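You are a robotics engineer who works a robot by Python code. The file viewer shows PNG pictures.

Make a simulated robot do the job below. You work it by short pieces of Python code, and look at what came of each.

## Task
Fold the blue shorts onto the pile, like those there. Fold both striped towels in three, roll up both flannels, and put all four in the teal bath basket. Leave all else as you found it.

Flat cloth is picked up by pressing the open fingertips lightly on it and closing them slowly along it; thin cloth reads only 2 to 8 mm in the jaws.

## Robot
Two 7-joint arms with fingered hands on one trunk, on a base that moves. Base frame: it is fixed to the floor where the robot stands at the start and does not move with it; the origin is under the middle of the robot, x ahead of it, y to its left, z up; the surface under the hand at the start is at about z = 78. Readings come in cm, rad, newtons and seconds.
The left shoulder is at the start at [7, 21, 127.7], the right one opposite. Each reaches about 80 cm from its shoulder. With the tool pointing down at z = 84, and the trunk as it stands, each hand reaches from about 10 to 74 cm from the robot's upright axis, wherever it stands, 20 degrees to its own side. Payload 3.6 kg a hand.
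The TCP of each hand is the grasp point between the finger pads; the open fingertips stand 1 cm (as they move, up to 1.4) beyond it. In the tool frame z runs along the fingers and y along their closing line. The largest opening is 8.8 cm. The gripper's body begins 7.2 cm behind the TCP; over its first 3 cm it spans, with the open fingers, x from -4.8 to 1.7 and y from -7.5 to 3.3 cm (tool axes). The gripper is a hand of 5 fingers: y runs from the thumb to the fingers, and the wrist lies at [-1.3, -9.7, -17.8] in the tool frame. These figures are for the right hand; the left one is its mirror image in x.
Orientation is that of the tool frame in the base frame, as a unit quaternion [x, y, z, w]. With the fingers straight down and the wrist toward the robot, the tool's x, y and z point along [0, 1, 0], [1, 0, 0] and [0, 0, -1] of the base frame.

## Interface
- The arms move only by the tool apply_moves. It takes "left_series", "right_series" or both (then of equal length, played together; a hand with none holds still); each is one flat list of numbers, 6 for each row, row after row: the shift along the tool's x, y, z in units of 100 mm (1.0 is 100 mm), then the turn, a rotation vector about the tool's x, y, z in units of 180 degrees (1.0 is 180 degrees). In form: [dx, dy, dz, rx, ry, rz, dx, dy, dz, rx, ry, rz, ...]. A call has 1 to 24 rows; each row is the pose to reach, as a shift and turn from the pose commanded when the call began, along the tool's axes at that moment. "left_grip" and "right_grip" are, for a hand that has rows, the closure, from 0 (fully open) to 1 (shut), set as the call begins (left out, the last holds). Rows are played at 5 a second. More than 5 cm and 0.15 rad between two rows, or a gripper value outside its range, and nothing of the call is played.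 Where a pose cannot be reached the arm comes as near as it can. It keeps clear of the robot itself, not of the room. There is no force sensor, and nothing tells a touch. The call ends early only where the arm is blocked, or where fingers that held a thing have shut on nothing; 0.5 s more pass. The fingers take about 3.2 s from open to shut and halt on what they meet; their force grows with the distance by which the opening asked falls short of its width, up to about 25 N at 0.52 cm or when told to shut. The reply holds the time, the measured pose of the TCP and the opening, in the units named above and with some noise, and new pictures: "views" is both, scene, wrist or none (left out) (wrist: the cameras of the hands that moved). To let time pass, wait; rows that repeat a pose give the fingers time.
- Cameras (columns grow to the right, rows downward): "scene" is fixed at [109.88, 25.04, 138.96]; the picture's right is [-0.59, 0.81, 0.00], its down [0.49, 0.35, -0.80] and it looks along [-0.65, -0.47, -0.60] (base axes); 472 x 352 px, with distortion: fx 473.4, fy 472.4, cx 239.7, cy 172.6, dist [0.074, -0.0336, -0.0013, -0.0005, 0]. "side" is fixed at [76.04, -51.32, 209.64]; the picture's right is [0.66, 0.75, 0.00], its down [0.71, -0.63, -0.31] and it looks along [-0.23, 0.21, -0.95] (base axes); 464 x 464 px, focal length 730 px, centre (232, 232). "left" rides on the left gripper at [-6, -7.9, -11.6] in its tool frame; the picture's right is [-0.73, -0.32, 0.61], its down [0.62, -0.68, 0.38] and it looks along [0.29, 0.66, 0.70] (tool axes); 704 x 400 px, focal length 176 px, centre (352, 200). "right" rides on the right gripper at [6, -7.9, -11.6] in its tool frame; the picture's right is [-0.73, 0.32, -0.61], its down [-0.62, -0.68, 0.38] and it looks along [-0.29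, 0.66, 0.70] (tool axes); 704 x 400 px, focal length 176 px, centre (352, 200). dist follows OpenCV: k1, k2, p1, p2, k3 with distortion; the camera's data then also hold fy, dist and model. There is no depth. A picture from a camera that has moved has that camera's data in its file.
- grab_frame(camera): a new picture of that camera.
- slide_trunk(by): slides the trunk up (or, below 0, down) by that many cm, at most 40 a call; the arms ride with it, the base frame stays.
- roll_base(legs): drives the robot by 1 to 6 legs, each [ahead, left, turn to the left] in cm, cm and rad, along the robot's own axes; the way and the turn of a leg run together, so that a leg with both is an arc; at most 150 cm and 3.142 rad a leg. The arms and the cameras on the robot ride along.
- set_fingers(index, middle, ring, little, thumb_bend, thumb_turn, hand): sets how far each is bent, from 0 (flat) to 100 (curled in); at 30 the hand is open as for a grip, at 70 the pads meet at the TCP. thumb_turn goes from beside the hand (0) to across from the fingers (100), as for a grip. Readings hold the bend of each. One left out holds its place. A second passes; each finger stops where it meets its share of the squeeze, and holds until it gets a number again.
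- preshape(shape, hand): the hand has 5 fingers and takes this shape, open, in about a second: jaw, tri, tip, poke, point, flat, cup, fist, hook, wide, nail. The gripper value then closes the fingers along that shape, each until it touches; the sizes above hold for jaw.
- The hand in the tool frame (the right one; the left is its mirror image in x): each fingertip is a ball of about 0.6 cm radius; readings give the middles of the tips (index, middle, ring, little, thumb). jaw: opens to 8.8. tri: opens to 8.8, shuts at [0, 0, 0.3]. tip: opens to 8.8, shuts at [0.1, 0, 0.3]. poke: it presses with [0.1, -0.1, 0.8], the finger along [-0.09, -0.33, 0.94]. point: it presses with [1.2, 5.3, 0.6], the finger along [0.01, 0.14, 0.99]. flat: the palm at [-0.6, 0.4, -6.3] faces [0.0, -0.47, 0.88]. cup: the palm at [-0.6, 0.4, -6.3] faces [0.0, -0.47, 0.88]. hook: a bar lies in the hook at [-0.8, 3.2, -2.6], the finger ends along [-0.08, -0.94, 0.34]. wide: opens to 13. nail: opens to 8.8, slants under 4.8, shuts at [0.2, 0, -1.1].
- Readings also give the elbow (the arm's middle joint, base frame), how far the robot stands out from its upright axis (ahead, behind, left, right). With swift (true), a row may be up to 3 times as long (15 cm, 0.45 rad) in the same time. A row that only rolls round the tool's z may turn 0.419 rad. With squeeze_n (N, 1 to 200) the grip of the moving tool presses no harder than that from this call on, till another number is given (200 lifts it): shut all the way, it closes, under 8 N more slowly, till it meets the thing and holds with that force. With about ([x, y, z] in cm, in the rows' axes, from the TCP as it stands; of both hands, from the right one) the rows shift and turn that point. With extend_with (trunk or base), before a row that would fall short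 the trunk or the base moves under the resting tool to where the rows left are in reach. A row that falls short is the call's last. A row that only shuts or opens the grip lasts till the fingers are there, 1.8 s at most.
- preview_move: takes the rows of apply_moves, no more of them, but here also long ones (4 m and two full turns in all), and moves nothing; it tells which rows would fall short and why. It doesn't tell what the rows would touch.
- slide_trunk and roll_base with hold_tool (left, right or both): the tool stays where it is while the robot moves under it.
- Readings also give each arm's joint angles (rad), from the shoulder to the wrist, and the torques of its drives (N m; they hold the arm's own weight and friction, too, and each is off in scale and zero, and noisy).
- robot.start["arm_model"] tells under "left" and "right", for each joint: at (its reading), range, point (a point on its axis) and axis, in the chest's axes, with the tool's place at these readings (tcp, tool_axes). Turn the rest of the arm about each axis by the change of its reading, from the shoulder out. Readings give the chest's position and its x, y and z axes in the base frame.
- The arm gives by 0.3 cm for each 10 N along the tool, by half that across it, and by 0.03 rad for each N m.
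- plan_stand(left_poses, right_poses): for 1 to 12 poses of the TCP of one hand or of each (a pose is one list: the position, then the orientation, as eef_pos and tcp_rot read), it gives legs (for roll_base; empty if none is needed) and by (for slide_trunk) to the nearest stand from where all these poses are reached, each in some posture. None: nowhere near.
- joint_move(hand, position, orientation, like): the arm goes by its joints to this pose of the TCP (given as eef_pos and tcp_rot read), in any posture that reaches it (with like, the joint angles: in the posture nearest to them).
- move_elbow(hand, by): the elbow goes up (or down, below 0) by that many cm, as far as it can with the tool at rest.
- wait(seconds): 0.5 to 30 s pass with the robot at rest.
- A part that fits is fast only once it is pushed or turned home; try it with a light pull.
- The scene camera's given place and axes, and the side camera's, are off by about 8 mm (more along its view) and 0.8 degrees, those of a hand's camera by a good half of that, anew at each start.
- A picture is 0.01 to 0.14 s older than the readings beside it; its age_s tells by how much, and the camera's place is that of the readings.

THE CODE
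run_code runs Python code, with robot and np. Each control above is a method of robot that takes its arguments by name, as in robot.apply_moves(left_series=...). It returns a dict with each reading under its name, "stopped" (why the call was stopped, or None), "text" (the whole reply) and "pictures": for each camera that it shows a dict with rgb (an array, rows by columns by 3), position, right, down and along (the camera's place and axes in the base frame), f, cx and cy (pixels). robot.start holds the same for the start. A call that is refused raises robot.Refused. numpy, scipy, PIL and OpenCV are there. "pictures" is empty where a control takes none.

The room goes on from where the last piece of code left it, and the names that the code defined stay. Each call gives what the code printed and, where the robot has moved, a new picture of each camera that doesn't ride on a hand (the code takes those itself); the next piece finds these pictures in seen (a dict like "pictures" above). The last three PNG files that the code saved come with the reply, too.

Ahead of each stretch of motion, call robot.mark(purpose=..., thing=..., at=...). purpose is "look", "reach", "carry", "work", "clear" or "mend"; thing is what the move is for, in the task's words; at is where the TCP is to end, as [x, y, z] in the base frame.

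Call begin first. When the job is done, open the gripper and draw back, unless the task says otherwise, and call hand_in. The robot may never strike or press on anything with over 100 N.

Request:
begin()

```text
The code runs in /workdir/runs/start0.
time_s: 0.0
left_eef_pos: [41.1, 19.9, 90.93]
left_tcp_rot: [0.707, 0.707, -0.001, -0.001]
left_finger_gap: 8.78
left_shape: jaw
left_bend: [30.0, 30.0, 30.0, 30.0, 30.0, 97.0]
left_fingertips: [[-0.53, 4.9, 0.16], [0.89, 5.04, 0.31], [2.34, 5.03, -0.02], [3.6, 4.77, -1.6], [-0.02, -5.05, 0.07]]
left_joint angles: [0.803, 1.087, -1.45, 2.265, 0.281, -1.204, 1.408]
left_joint torques: [7.97, 4.03, 5.02, 2.73, -0.52, 0.04, 0.12]
left_elbow: [19.3, 46.8, 116.2]
right_eef_pos: [48.59, -23.51, 90.45]
right_tcp_rot: [0.707, 0.707, -0.001, -0.001]
right_finger_gap: 8.77
right_shape: jaw
right_bend: [30.0, 30.0, 30.0, 30.0, 30.0, 97.0]
right_fingertips: [[0.48, 4.88, 0.23], [-0.89, 5.02, 0.26], [-2.27, 5.01, 0.01], [-3.58, 4.8, -1.6], [-0.07, -4.95, 0.06]]
right_joint angles: [0.269, 0.812, -0.588, 1.995, 0.393, -1.206, 0.764]
right_joint torques: [7.94, 6.05, 4.71, 4.19, -0.3, 0.27, -0.07]
right_elbow: [15.2, -42.2, 106.8]
trunk travel left (down, up): [-81.2, 12.8]
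robot x, y, heading: [-0.11, 0.09, -0.001]
stands out: [55.0, 27.0, 53.0, 50.0]
chest position: [0.26, 0.01, 127.64]
chest axes: [[1.0, 0.0, -0.002], [0.0, 1.0, -0.0001], [0.002, 0.0001, 1.0]]
at 0 s; pictures: scene, side
```

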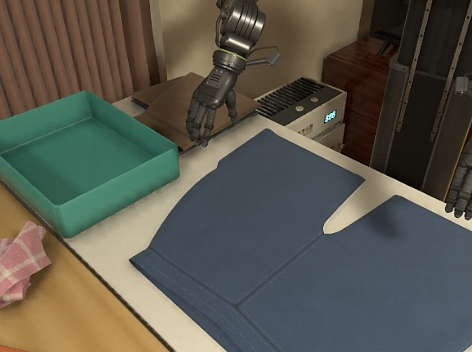

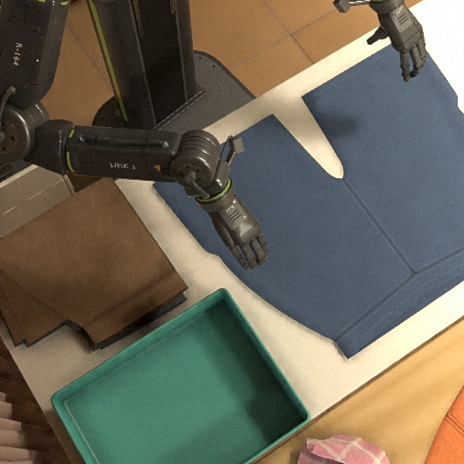

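```python
from PIL import Image
import cv2, json
print(robot.start.keys())
print(robot.start['text'][:3000])
P={}
for c in ['scene','side','left','right']:
    r=robot.grab_frame(camera=c)
    P[c]=r['pictures'][c]
    print(c,{k:v for k,v in P[c].items() if k!='rgb'})
def save(p,name,s=2):
    im=Image.fromarray(p['rgb'] if isinstance(p,dict) else p)
    im=im.resize((int(im.width*s),int(im.height*s)),Image.LANCZOS); im.save(name)
save(P['scene'],'scene.png',2.5);save(P['side'],'side.png',2.5);save(P['left'],'left.png');save(P['right'],'right.png')
```

```text
dict_keys(['stopped', 'text', 'time_s', 'left_eef_pos', 'left_tcp_rot', 'left_finger_gap', 'left_shape', 'left_bend', 'left_fingertips', 'left_joint angles', 'left_joint torques', 'left_elbow', 'right_eef_pos', 'right_tcp_rot', 'right_finger_gap', 'right_shape', 'right_bend', 'right_fingertips', 'right_joint angles', 'right_joint torques', 'right_elbow', 'trunk travel left (down, up)', 'robot x, y, heading', 'stands out', 'chest position', 'chest axes', 'pictures', 'arm_model'])
time_s: 0.0
left_eef_pos: [41.1, 19.9, 90.93]
left_tcp_rot: [0.707, 0.707, -0.001, -0.001]
left_finger_gap: 8.78
left_shape: jaw
left_bend: [30.0, 30.0, 30.0, 30.0, 30.0, 97.0]
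left_fingertips: [[-0.53, 4.9, 0.16], [0.89, 5.04, 0.31], [2.34, 5.03, -0.02], [3.6, 4.77, -1.6], [-0.02, -5.05, 0.07]]
left_joint angles: [0.803, 1.087, -1.45, 2.265, 0.281, -1.204, 1.408]
left_joint torques: [7.97, 4.03, 5.02, 2.73, -0.52, 0.04, 0.12]
left_elbow: [19.3, 46.8, 116.2]
right_eef_pos: [48.59, -23.51, 90.45]
right_tcp_rot: [0.707, 0.707, -0.001, -0.001]
right_finger_gap: 8.77
right_shape: jaw
right_bend: [30.0, 30.0, 30.0, 30.0, 30.0, 97.0]
right_fingertips: [[0.48, 4.88, 0.23], [-0.89, 5.02, 0.26], [-2.27, 5.01, 0.01], [-3.58, 4.8, -1.6], [-0.07, -4.95, 0.06]]
right_joint angles: [0.269, 0.812, -0.588, 1.995, 0.393, -1.206, 0.764]
right_joint torques: [7.94, 6.05, 4.71, 4.19, -0.3, 0.27, -0.07]
right_elbow: [15.2, -42.2, 106.8]
trunk travel left (down, up): [-81.2, 12.8]
robot x, y, heading: [-0.11, 0.09, -0.001]
stands out: [55.0, 27.0, 53.0, 50.0]
chest position: [0.26, 0.01, 127.64]
chest axes: [[1.0, 0.0, -0.002], [0.0, 1.0, -0.0001], [0.002, 0.0001, 1.0]]
scene {'position': array([109.88,  25.04, 138.96]), 'right': array([-0.5898,  0.8076,  0.    ]), 'down': array([ 0.4852,  0.3544, -0.7994]), 'along': array([-0.6455, -0.4715, -0.6008]), 'f': 473.4, 'cx': 239.7, 'cy': 172.6, 'fy': 472.4, 'dist': array([ 0.074 , -0.0336, -0.0013, -0.0005,  0.    ]), 'model': 'radial', 'age_s': 0.058}
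side {'position': array([ 76.04, -51.32, 209.64]), 'right': array([0.6626, 0.749 , 0.    ]), 'down': array([ 0.7113, -0.6293, -0.3132]), 'along': array([-0.2346,  0.2075, -0.9497]), 'f': 730.3, 'cx': 232.0, 'cy': 232.0, 'age_s': 0.057}
left {'position': array([ 33.26,  13.83, 102.61]), 'right': array([-0.3234, -0.7256, -0.6074]), 'down': array([-0.6824,  0.6235, -0.3815]), 'along': array([ 0.6555,  0.2912, -0.6967]), 'f': 175.5, 'cx': 352.0, 'cy': 200.0, 'age_s': 0.036}
right {'position': array([ 40.8 , -17.58, 102.09]), 'right': array([ 0.3254, -0.7264,  0.6054]), 'down': array([-0.6821, -0.6236, -0.3817]), 'along': array([ 0.6548, -0.2887, -0.6984]), 'f': 175.5, 'cx': 352.0, 'cy': 200.0, 'age_s': 0.028}
at 0 s; pictures: side.png, left.png, right.png
```

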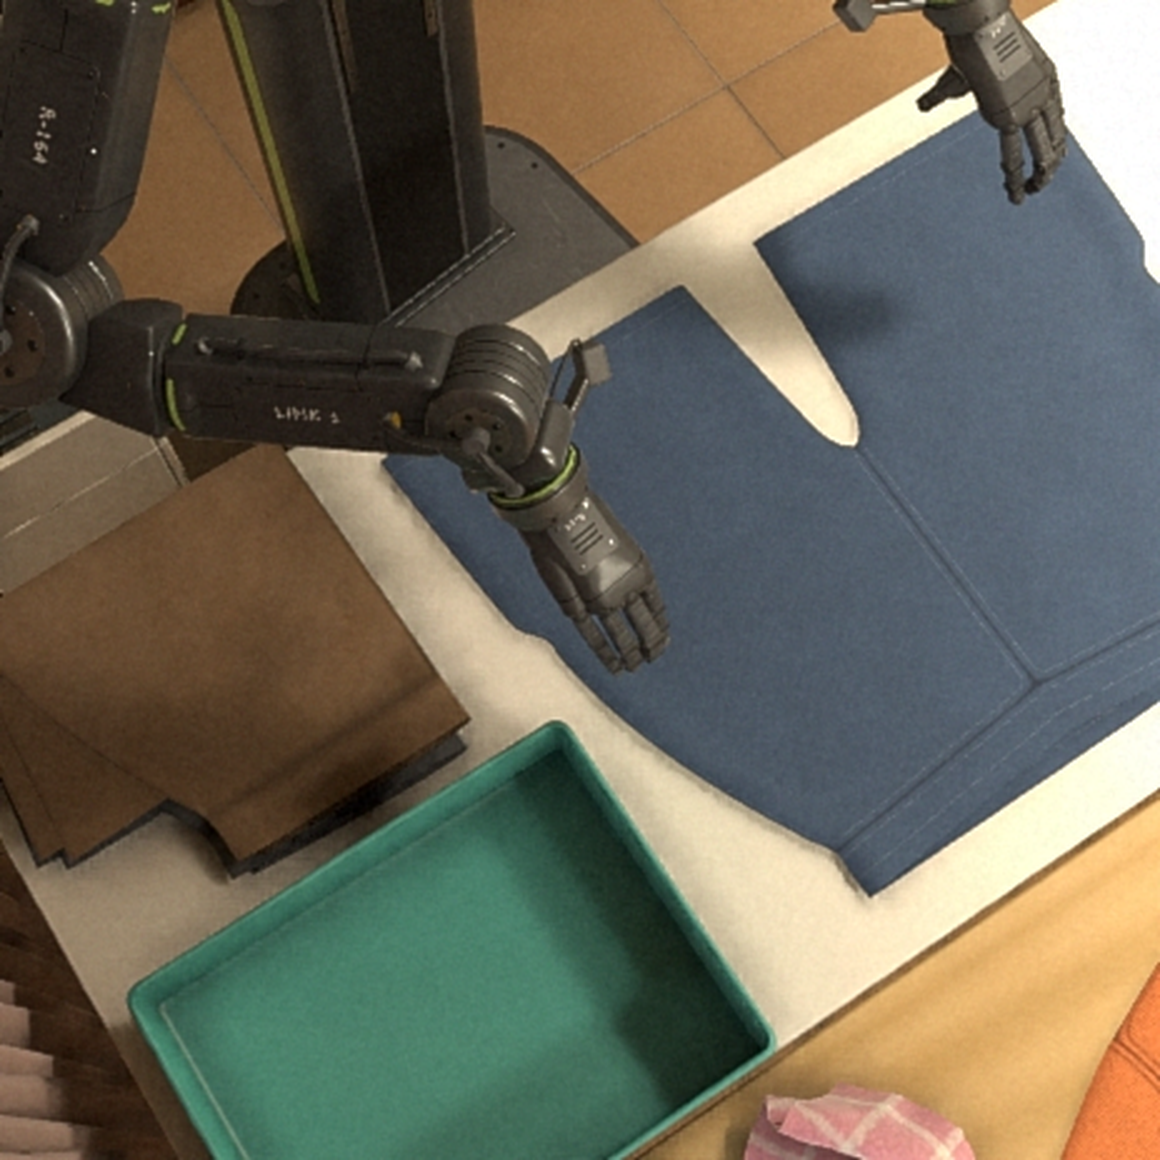

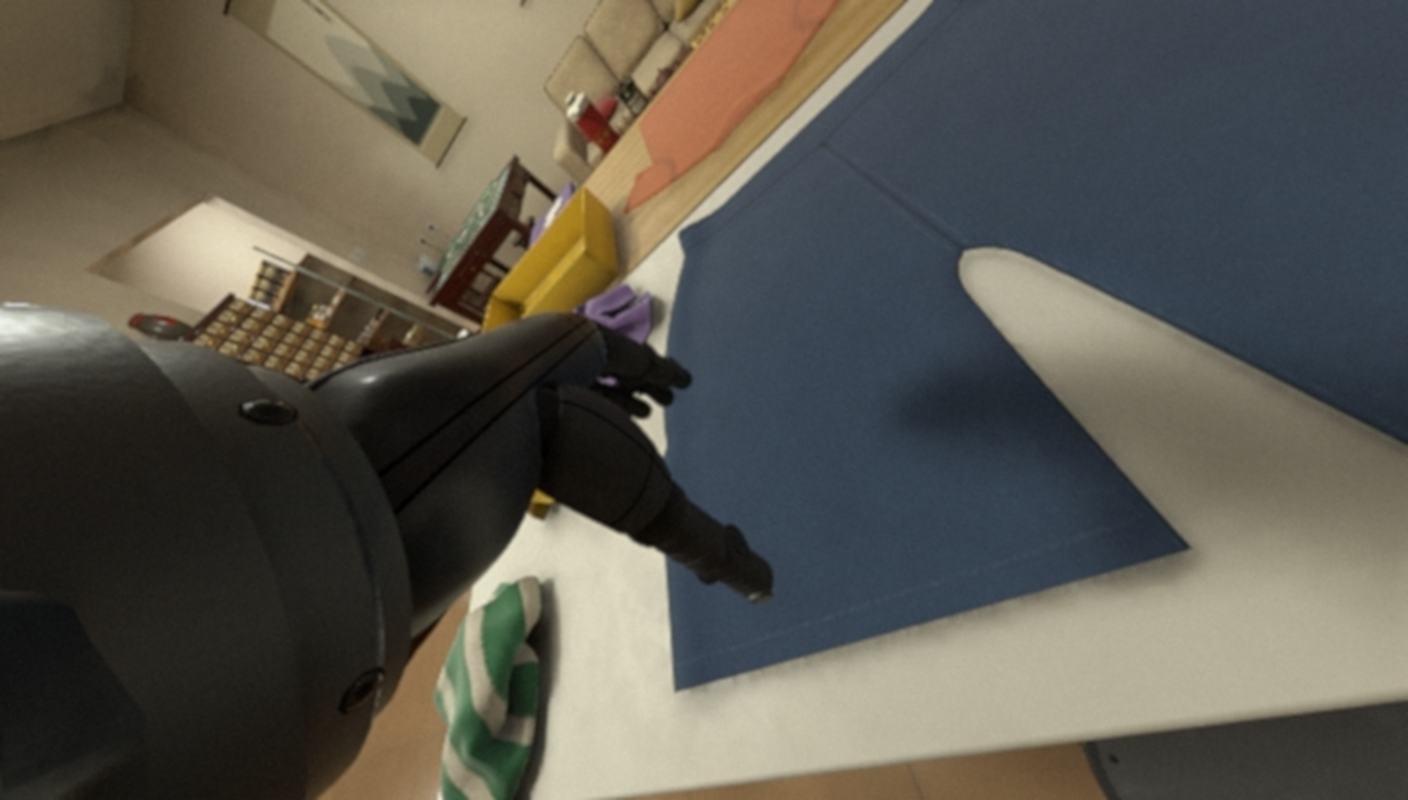

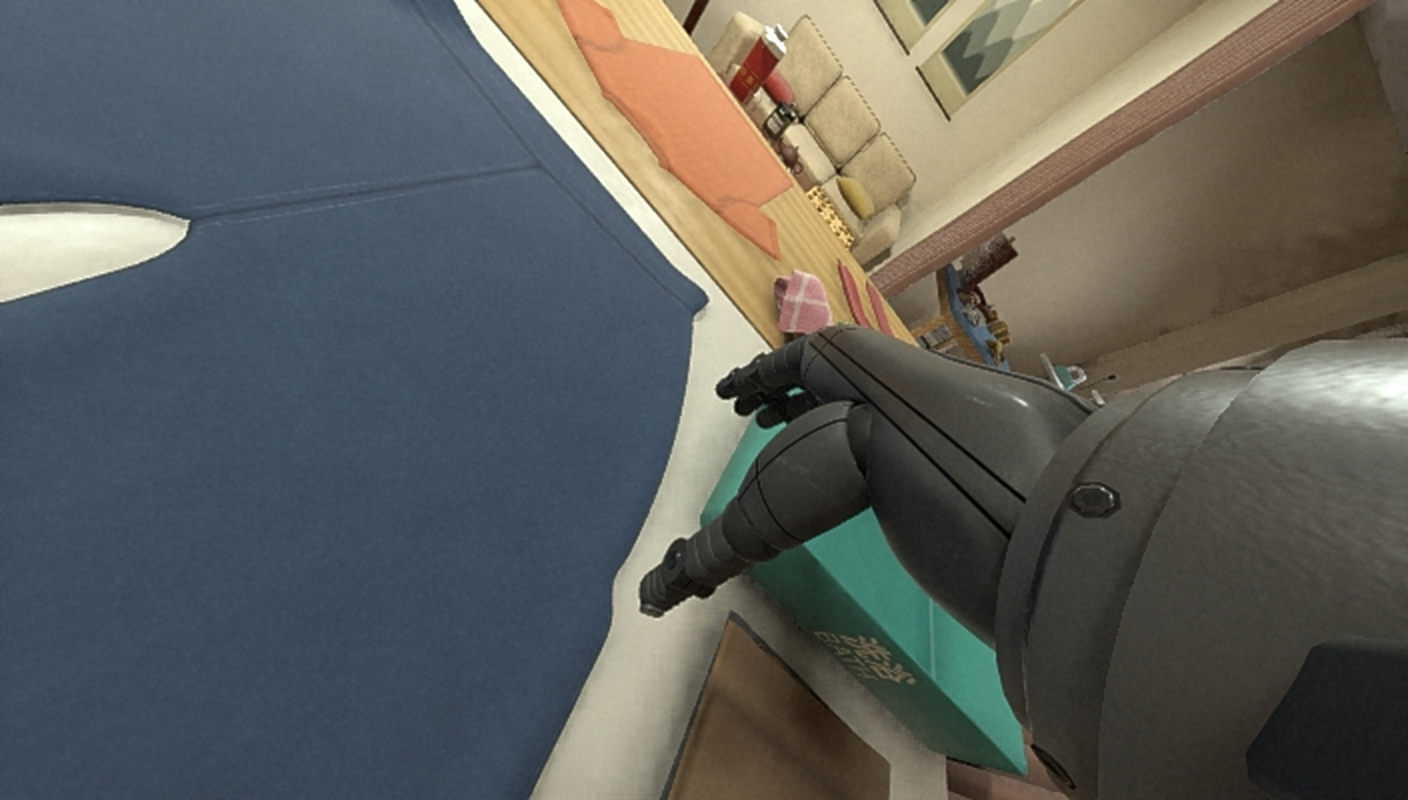

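```python
from scipy.spatial.transform import Rotation as R, Slerp
def proj(p,X):
    X=np.asarray(X,float); d=X-p['position']
    x=d@p['right'];y=d@p['down'];z=d@p['along']
    zz=np.where(z>1e-3,z,np.nan)
    x=x/zz;y=y/zz
    if 'dist' in p and p['dist'] is not None:
        k1,k2,p1,p2,k3=p['dist'];r2=x*x+y*y
        f=1+k1*r2+k2*r2**2+k3*r2**3
        xd=x*f+2*p1*x*y+p2*(r2+2*x*x); yd=y*f+p1*(r2+2*y*y)+2*p2*x*y
        bad=r2>1.0
        x=np.where(bad,np.nan,xd);y=np.where(bad,np.nan,yd)
    return np.stack([p['f']*x+p['cx'],p.get('fy',p['f'])*y+p['cy']],-1)
def ray(p,u,v):
    if 'dist' in p and p['dist'] is not None:
        K=np.array([[p['f'],0,p['cx']],[0,p.get('fy',p['f']),p['cy']],[0,0,1]])
        x,y=cv2.undistortPoints(np.array([[[u,v]]],float),K,np.array(p['dist']))[0,0]
    else:
        x=(u-p['cx'])/p['f'];y=(v-p['cy'])/p['f']
    d=p['along']+x*p['right']+y*p['down']
    return d/np.linalg.norm(d)
def unp(p,u,v,z=78):
    d=ray(p,u,v); t=(z-p['position'][2])/d[2]
    return p['position']+t*d
def tri(*obs):
    A=np.zeros((3,3));b=np.zeros(3)
    for p,u,v in obs:
        d=ray(p,u,v);M=np.eye(3)-np.outer(d,d);A+=M;b+=M@p['position']
    X=np.linalg.solve(A,b)
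    return X,[np.linalg.norm(np.cross(X-p['position'],ray(p,u,v))) for p,u,v in obs]
def ortho(p,xr=(10,130),yr=(-90,110),z=78,s=6,grid=10,name=None):
    # picture: up = +x, left = +y
    H=int((xr[1]-xr[0])*s);W=int((yr[1]-yr[0])*s)
    xs=xr[1]-(np.arange(H)+.5)/s; ys=yr[1]-(np.arange(W)+.5)/s
    X=np.stack(np.broadcast_arrays(xs[:,None],ys[None,:],np.array(z)),-1)
    uv=np.nan_to_num(proj(p,X),nan=-1e4).astype(np.float32)
    uv=np.clip(uv,-1e4,1e4)
    im=cv2.remap(np.ascontiguousarray(p['rgb']),uv[...,0]-.5,uv[...,1]-.5,cv2.INTER_CUBIC)
    if grid:
        ov=im.copy()
        for x in np.arange(np.ceil(xr[0]/grid)*grid,xr[1],grid):
            r=int((xr[1]-x)*s);cv2.line(ov,(0,r),(W,r),(255,255,0),1)
        for y in np.arange(np.ceil(yr[0]/grid)*grid,yr[1],grid):
            c=int((yr[1]-y)*s);cv2.line(ov,(c,0),(c,H),(255,255,0),1)
        im=cv2.addWeighted(ov,.3,im,.7,0)
        for x in np.arange(np.ceil(xr[0]/grid)*grid,xr[1],grid):
            r=int((xr[1]-x)*s);cv2.putText(im,'%d'%x,(2,r-2),0,.42,(255,60,60),1,cv2.LINE_AA)
        for y in np.arange(np.ceil(yr[0]/grid)*grid,yr[1],grid):
            c=int((yr[1]-y)*s);cv2.putText(im,'%d'%y,(c+2,12),0,.42,(255,60,60),1,cv2.LINE_AA)
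    if name: Image.fromarray(im).save(name)
    return im
ortho(P['side'],(10,110),(-85,45),s=9,name='o_side.png')
ortho(P['scene'],(10,110),(-85,45),s=9,name='o_scene.png')
ortho(P['left'],(10,170),(-50,130),s=6,name='o_left.png');
```

```text
at 0 s; pictures: o_side.png, o_scene.png, o_left.png
```

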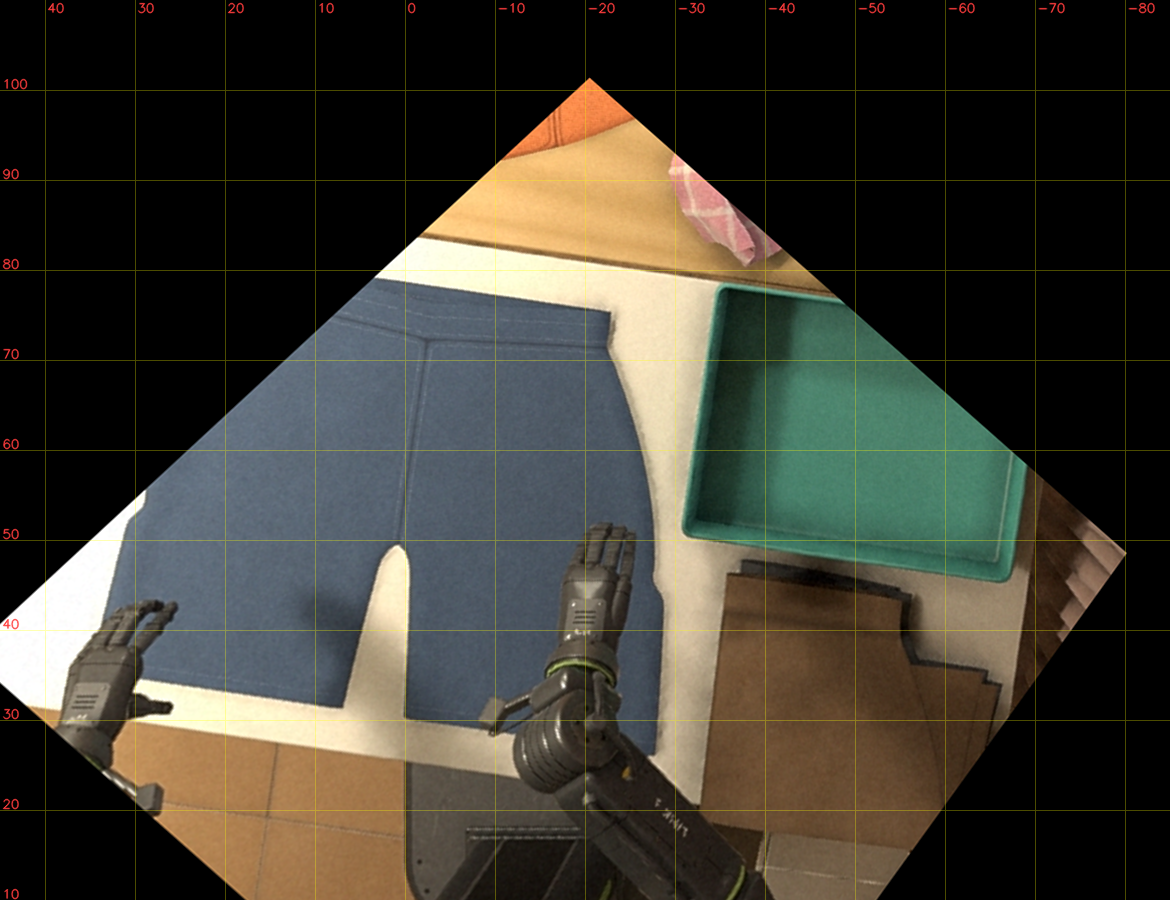

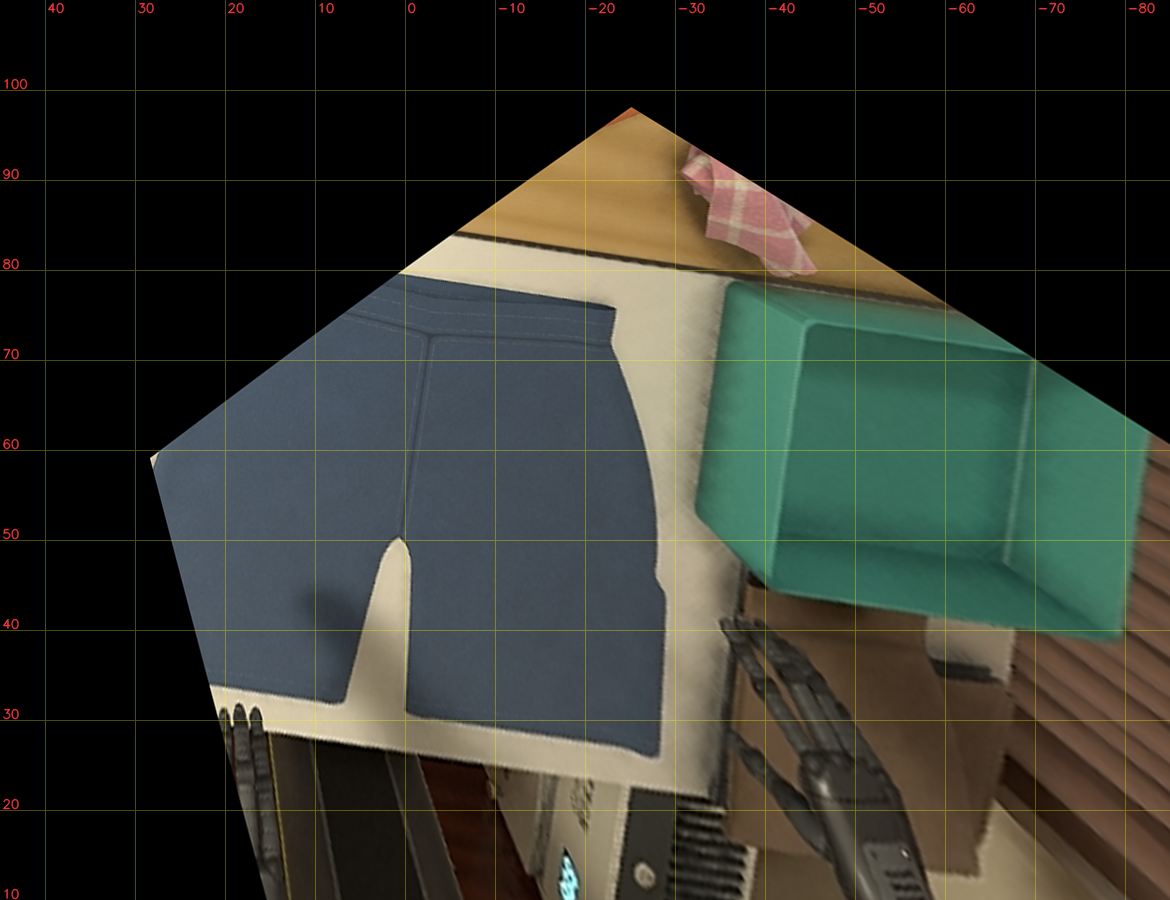

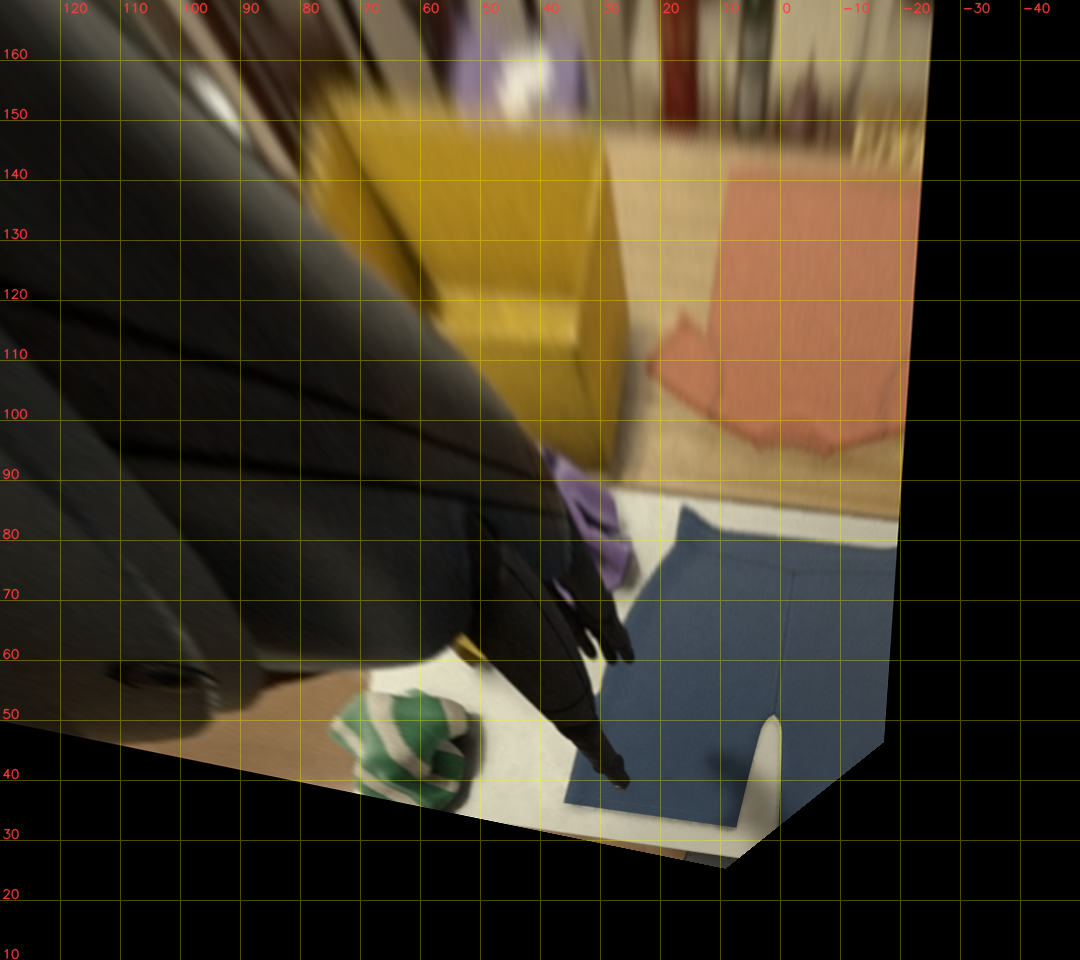

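```python
def avg(c,n=5):
    ps=[robot.grab_frame(camera=c)['pictures'][c] for i in range(n)]
    p=dict(ps[-1]); p['rgb']=np.mean([q['rgb'].astype(float) for q in ps],0).round().astype(np.uint8); return p
def crop(p,box,name,s=4):
    im=Image.fromarray(p['rgb']).crop(box); im=im.resize((int(im.width*s),int(im.height*s)),Image.LANCZOS); im.save(name)
for c in ['scene','side','left','right']: P[c]=avg(c)
crop(P['left'],(200,50,400,400),'a.png',4)
crop(P['right'],(320,60,540,260),'b.png',5)
crop(P['scene'],(0,40,300,330),'c.png',4)
```

```text
at 0 s; pictures: a.png, b.png, c.png
```

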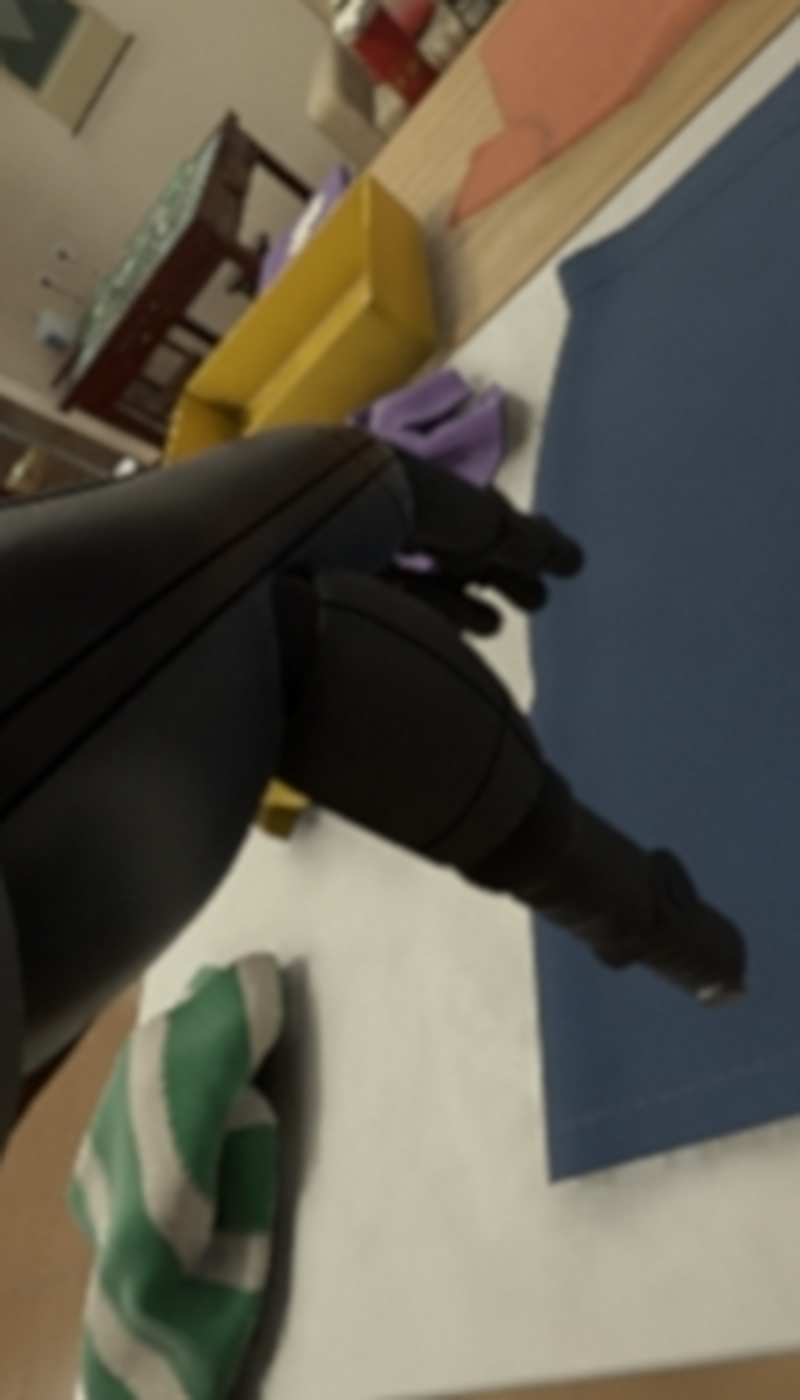

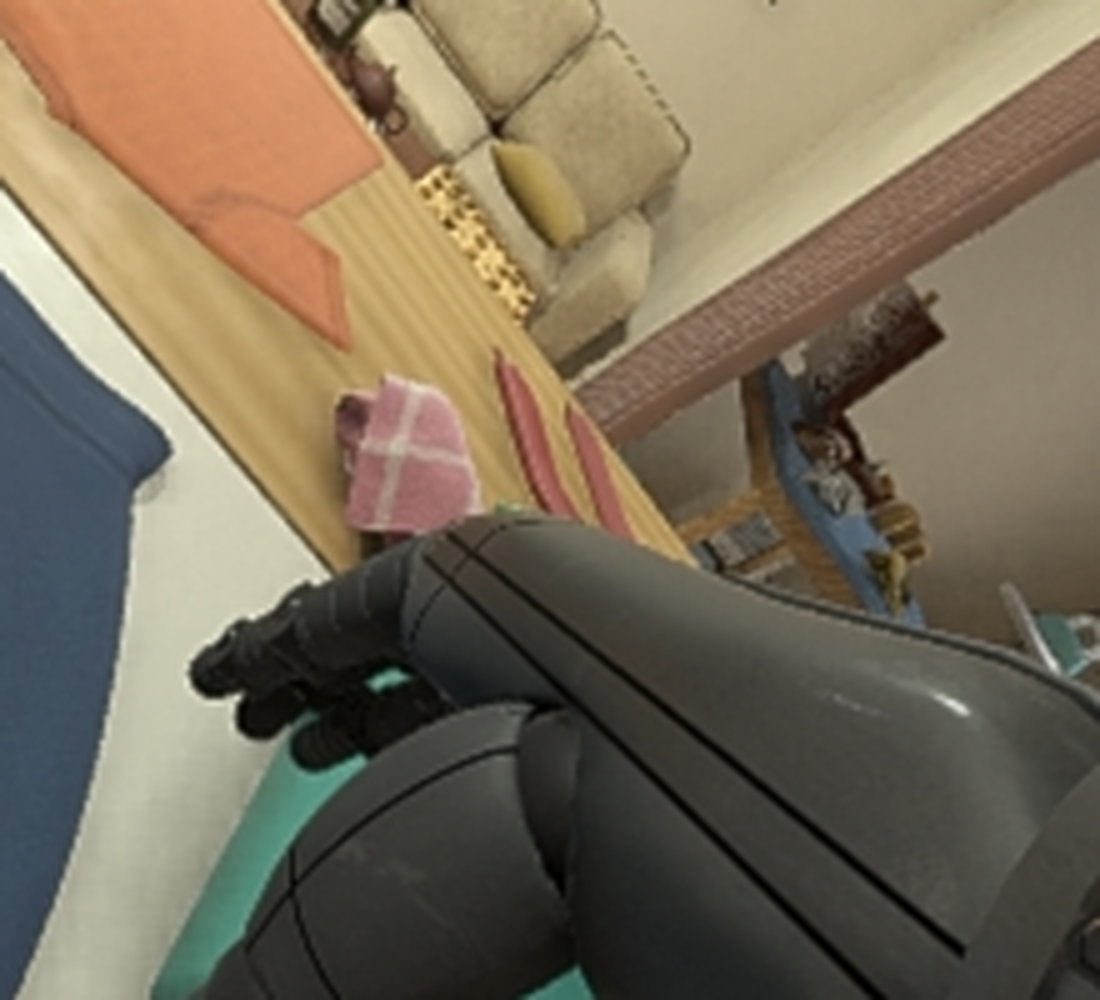

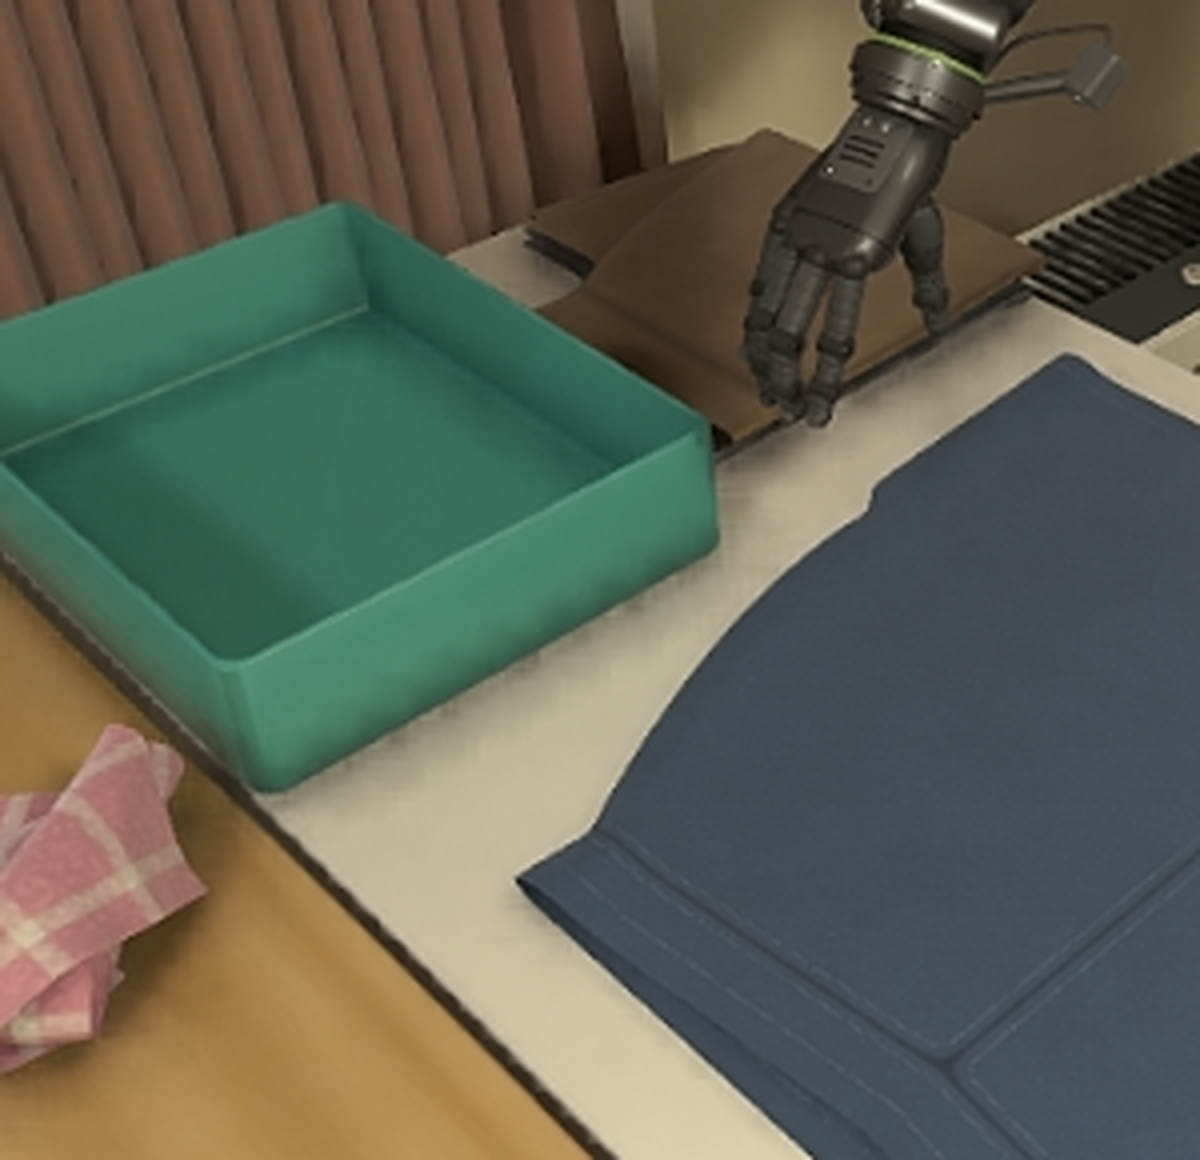

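```python
P['side']=avg('side',10)
def enh(im,g=0.6):
    return (255*(im/255.)**g).astype(np.uint8)
im=ortho(P['side'],(10,55),(-72,-25),z=81,s=24,grid=5)
Image.fromarray(enh(im,.7)).save('a.png')
im=ortho(P['right'],(10,55),(-72,-25),z=81,s=24,grid=5)
Image.fromarray(enh(im,.7)).save('b.png')
q=dict(P['scene']);q['rgb']=enh(q['rgb'],.6)
crop(q,(120,60,280,170),'c.png',8)
```

```text
at 0 s; pictures: a.png, b.png, c.png
```

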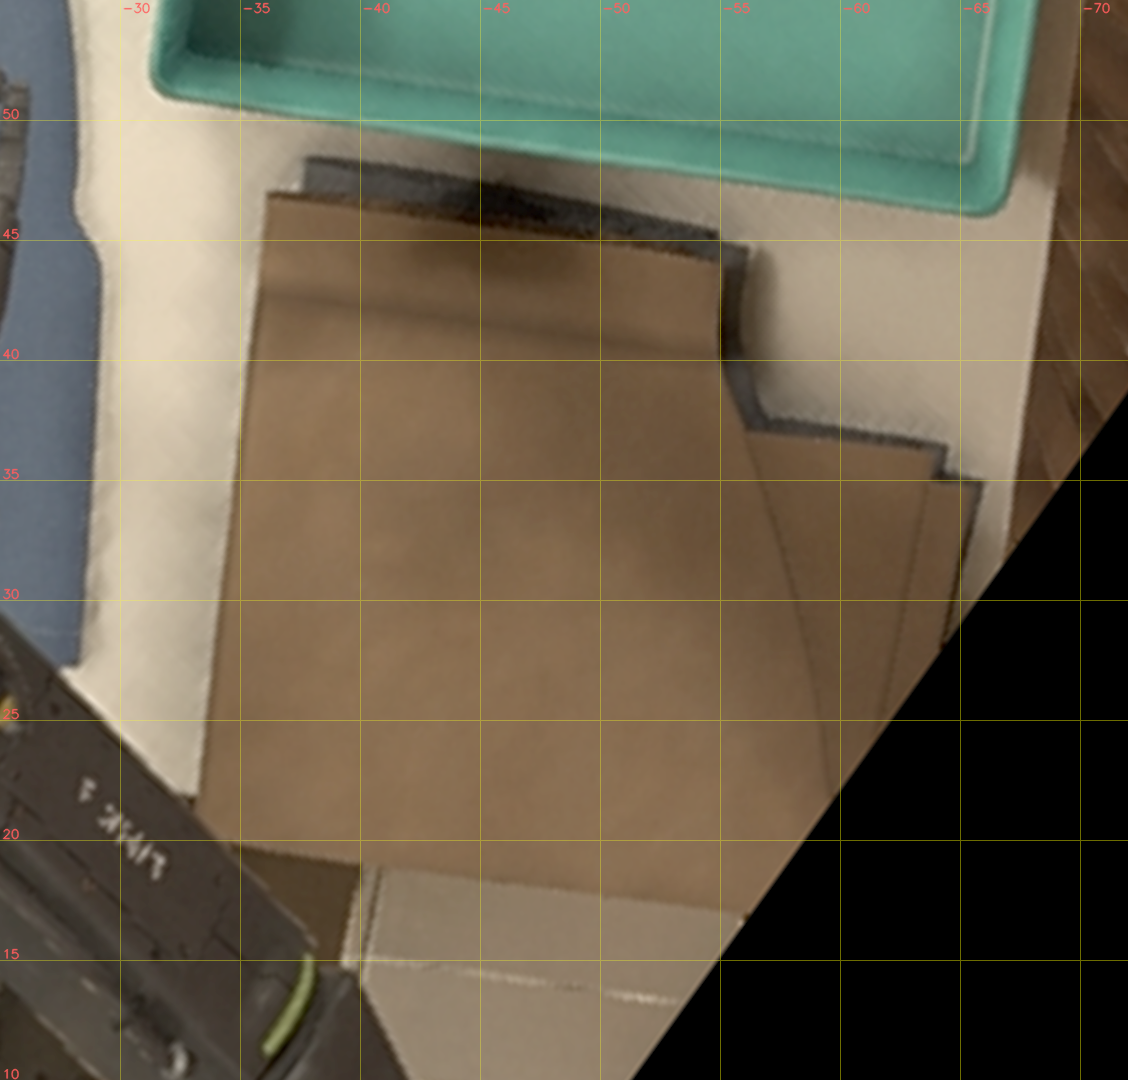

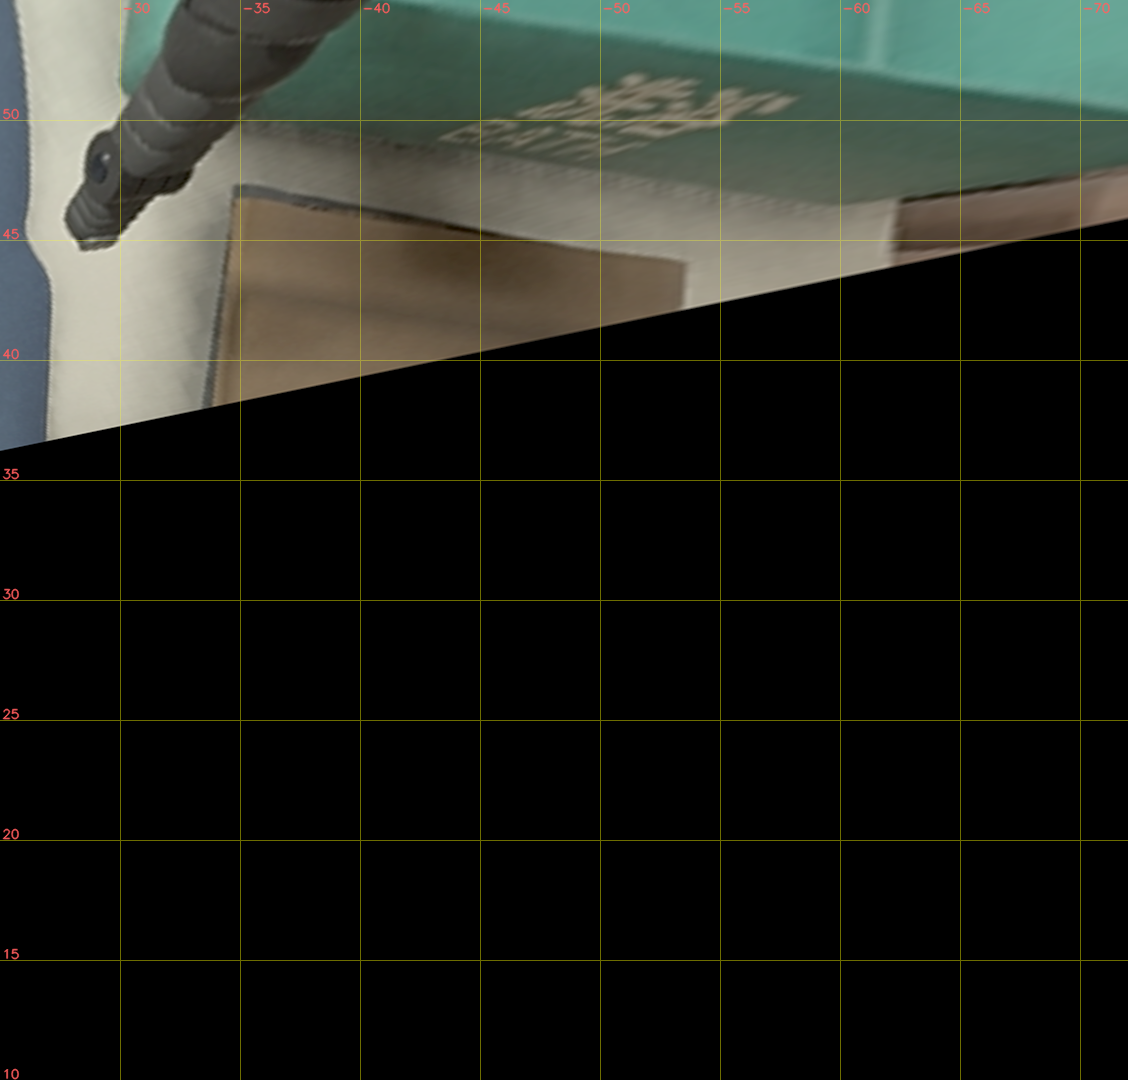

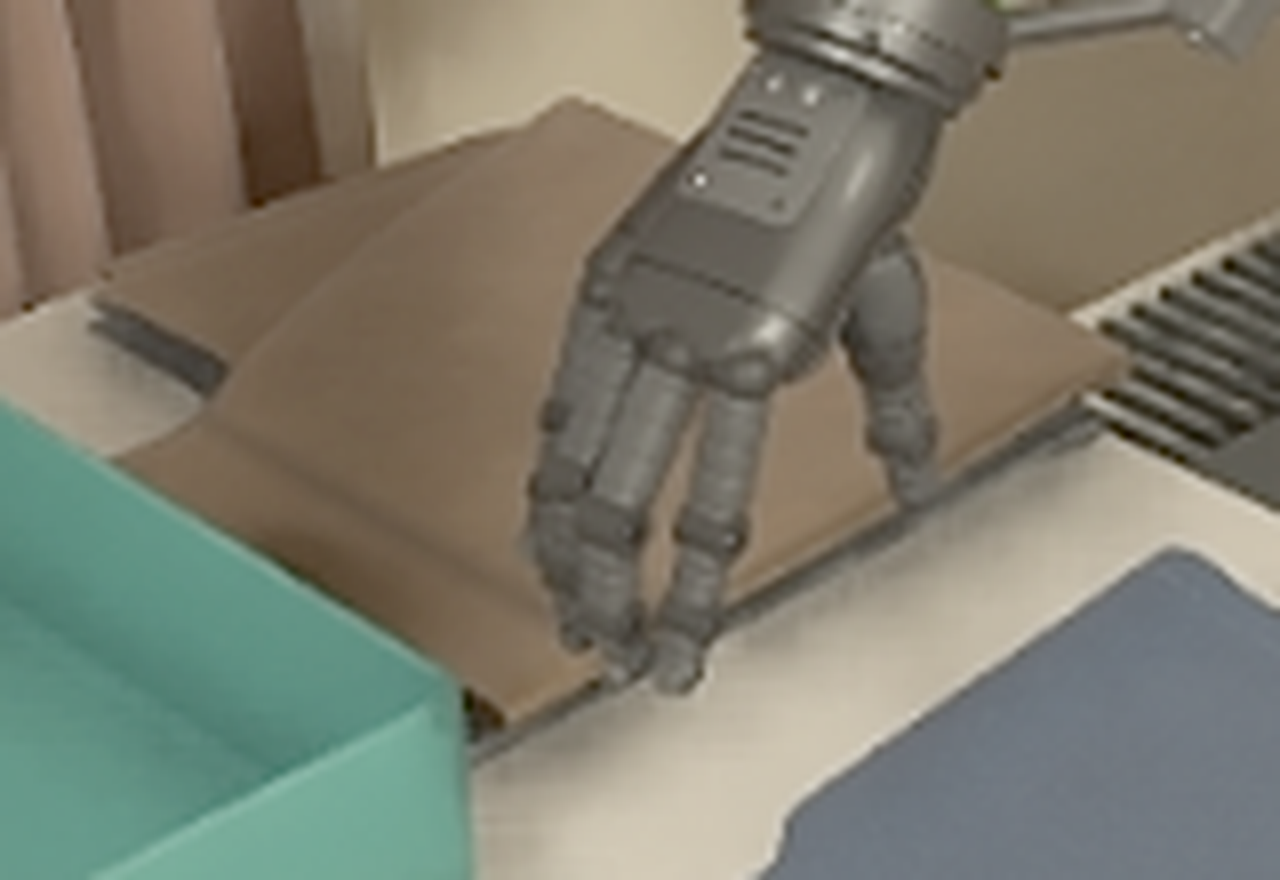

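```python
import pprint
pprint.pprint(robot.start['arm_model'],width=160,compact=True)
print([m for m in dir(robot) if not m.startswith('_')])
# crotch, seam junction
o=[(P['left'],966/2,248/2),(P['right'],190/2,221/2),(P['side'],859/2.5,446/2.5),(P['scene'],323.5,234)]
print(tri(*o),tri(*o[:2]),tri(*o[2:]))
o=[(P['left'],824/2,145/2),(P['right'],541/2,167/2),(P['side'],1034/2.5,684/2.5),(P['scene'],945/4,40+1066/4)]
print(tri(*o),tri(*o[:2]),tri(*o[2:]))
o=[(P['left'],1189/2,547/2),(P['side'],755/2.5,243/2.5)]
print(tri(*o))
o=[(P['right'],709/2,299/2),(P['side'],869/2.5,896/2.5),(P['scene'],516/4,40+880/4)]
print(tri(*o))
o=[(P['right'],730/2,619/2),(P['side'],470/2.5,719/2.5),(P['scene'],120+510/8,60+722/8)]
print('pile',tri(*o))
```

```text
{'left': {'at': [0.80268, 1.08699, -1.45037, 2.26491, 0.28152, -1.20445, 1.40935],
          'axis': [[0.0, -1.0, -0.0001], [0.6933, 0.0, 0.7206], [-0.3351, -0.8853, 0.3224], [-0.6117, -0.0558, -0.7892], [-0.3364, 0.9212, 0.1956],
                   [-0.7865, -0.1606, -0.5963], [-0.604, -0.0009, 0.7969]],
          'point': [[6.74, 14.23, 0.03], [6.74, 21.02, 0.03], [9.83, 29.17, -2.94], [19.11, 46.84, -11.38], [24.33, 39.37, -14.9], [30.99, 21.13, -18.77],
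                    [34.32, 21.14, -23.16]],
          'range': [[-1.15192, 2.96706], [-0.40143, 2.56563], [-2.56563, 2.56563], [0.03491, 2.51327], [-2.86234, 2.86234], [-1.41372, 1.41372],
                    [-3.00197, 3.00197]],
          'slides': [False, False, False, False, False, False, False],
          'tcp': [40.73, 19.89, -36.53],
          'tool_axes': [[-0.0004, 1.0, 0.0008], [1.0, 0.0004, 0.0028], [0.0028, 0.0008, -1.0]]},
 'right': {'at': [0.26808, 0.8114, -0.58835, 1.99543, 0.39235, -1.2062, 0.7648],
           'axis': [[0.0, -1.0, -0.0001], [-0.9638, 0.0, -0.2667], [0.1836, -0.7252, -0.6636], [0.3739, -0.5728, 0.7295], [0.7527, 0.647, 0.1221],
                    [0.5527, -0.7217, 0.4167], [0.6026, 0.0008, -0.798]],
           'point': [[6.74, -14.24, 0.03], [6.74, -21.04, 0.03], [8.43, -27.71, -6.08], [15.02, -42.17, -20.81], [23.62, -37.61, -21.63],
                     [38.52, -24.8, -19.21], [41.84, -24.79, -23.6]],
           'range': [[-1.15192, 2.96706], [-0.40143, 2.56563], [-2.56563, 2.56563], [0.03491, 2.51327], [-2.86234, 2.86234], [-1.41372, 1.41372],
                     [-3.00197, 3.00197]],
           'slides': [False, False, False, False, False, False, False],
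           'tcp': [48.23, -23.52, -36.99],
           'tool_axes': [[-0.0002, 1.0, 0.0008], [1.0, 0.0002, 0.001], [0.001, 0.0008, -1.0]]}}
['Refused', 'start']
(array([50.17589751,  0.90263085, 78.34585612]), [np.float64(0.5131012525289239), np.float64(0.4318514380600201), np.float64(0.42577154840122194), np.float64(0.5473937207635982)]) (array([50.10463654,  1.1459577 , 78.57579059]), [np.float64(0.3945302769844986), np.float64(0.3945302769845047)]) (array([49.95269569,  0.70206416, 77.90240874]), [np.float64(0.39195767794462205), np.float64(0.39195767794463426)])
(array([72.57115468, -2.37346543, 78.31649089]), [np.float64(0.7797271979480664), np.float64(0.2860466030358287), np.float64(0.6192370889680863), np.float64(0.4038308737411887)]) (array([73.09356581, -2.01363028, 78.10661947]), [np.float64(0.43063326595107876), np.float64(0.4306332659510771)]) (array([72.2832716 , -2.74663397, 77.81353118]), [np.float64(0.29581951037181586), np.float64(0.2958195103718351)])
(array([31.79119051,  7.1480326 , 78.04377267]), [np.float64(0.3811883873099017), np.float64(0.38118838730989485)])
(array([ 75.59878135, -22.81077548,  78.42288187]), [np.float64(0.3654789317403711), np.float64(0.44025092193287957), np.float64(0.4209162282228519)])
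pile (array([ 46.96074072, -36.03926269,  79.87362096]), [np.float64(0.2532258285764407), np.float64(0.28853549402801376), np.float64(0.17133625853979714)])
at 0 s; pictures: none, as the robot has not moved
```

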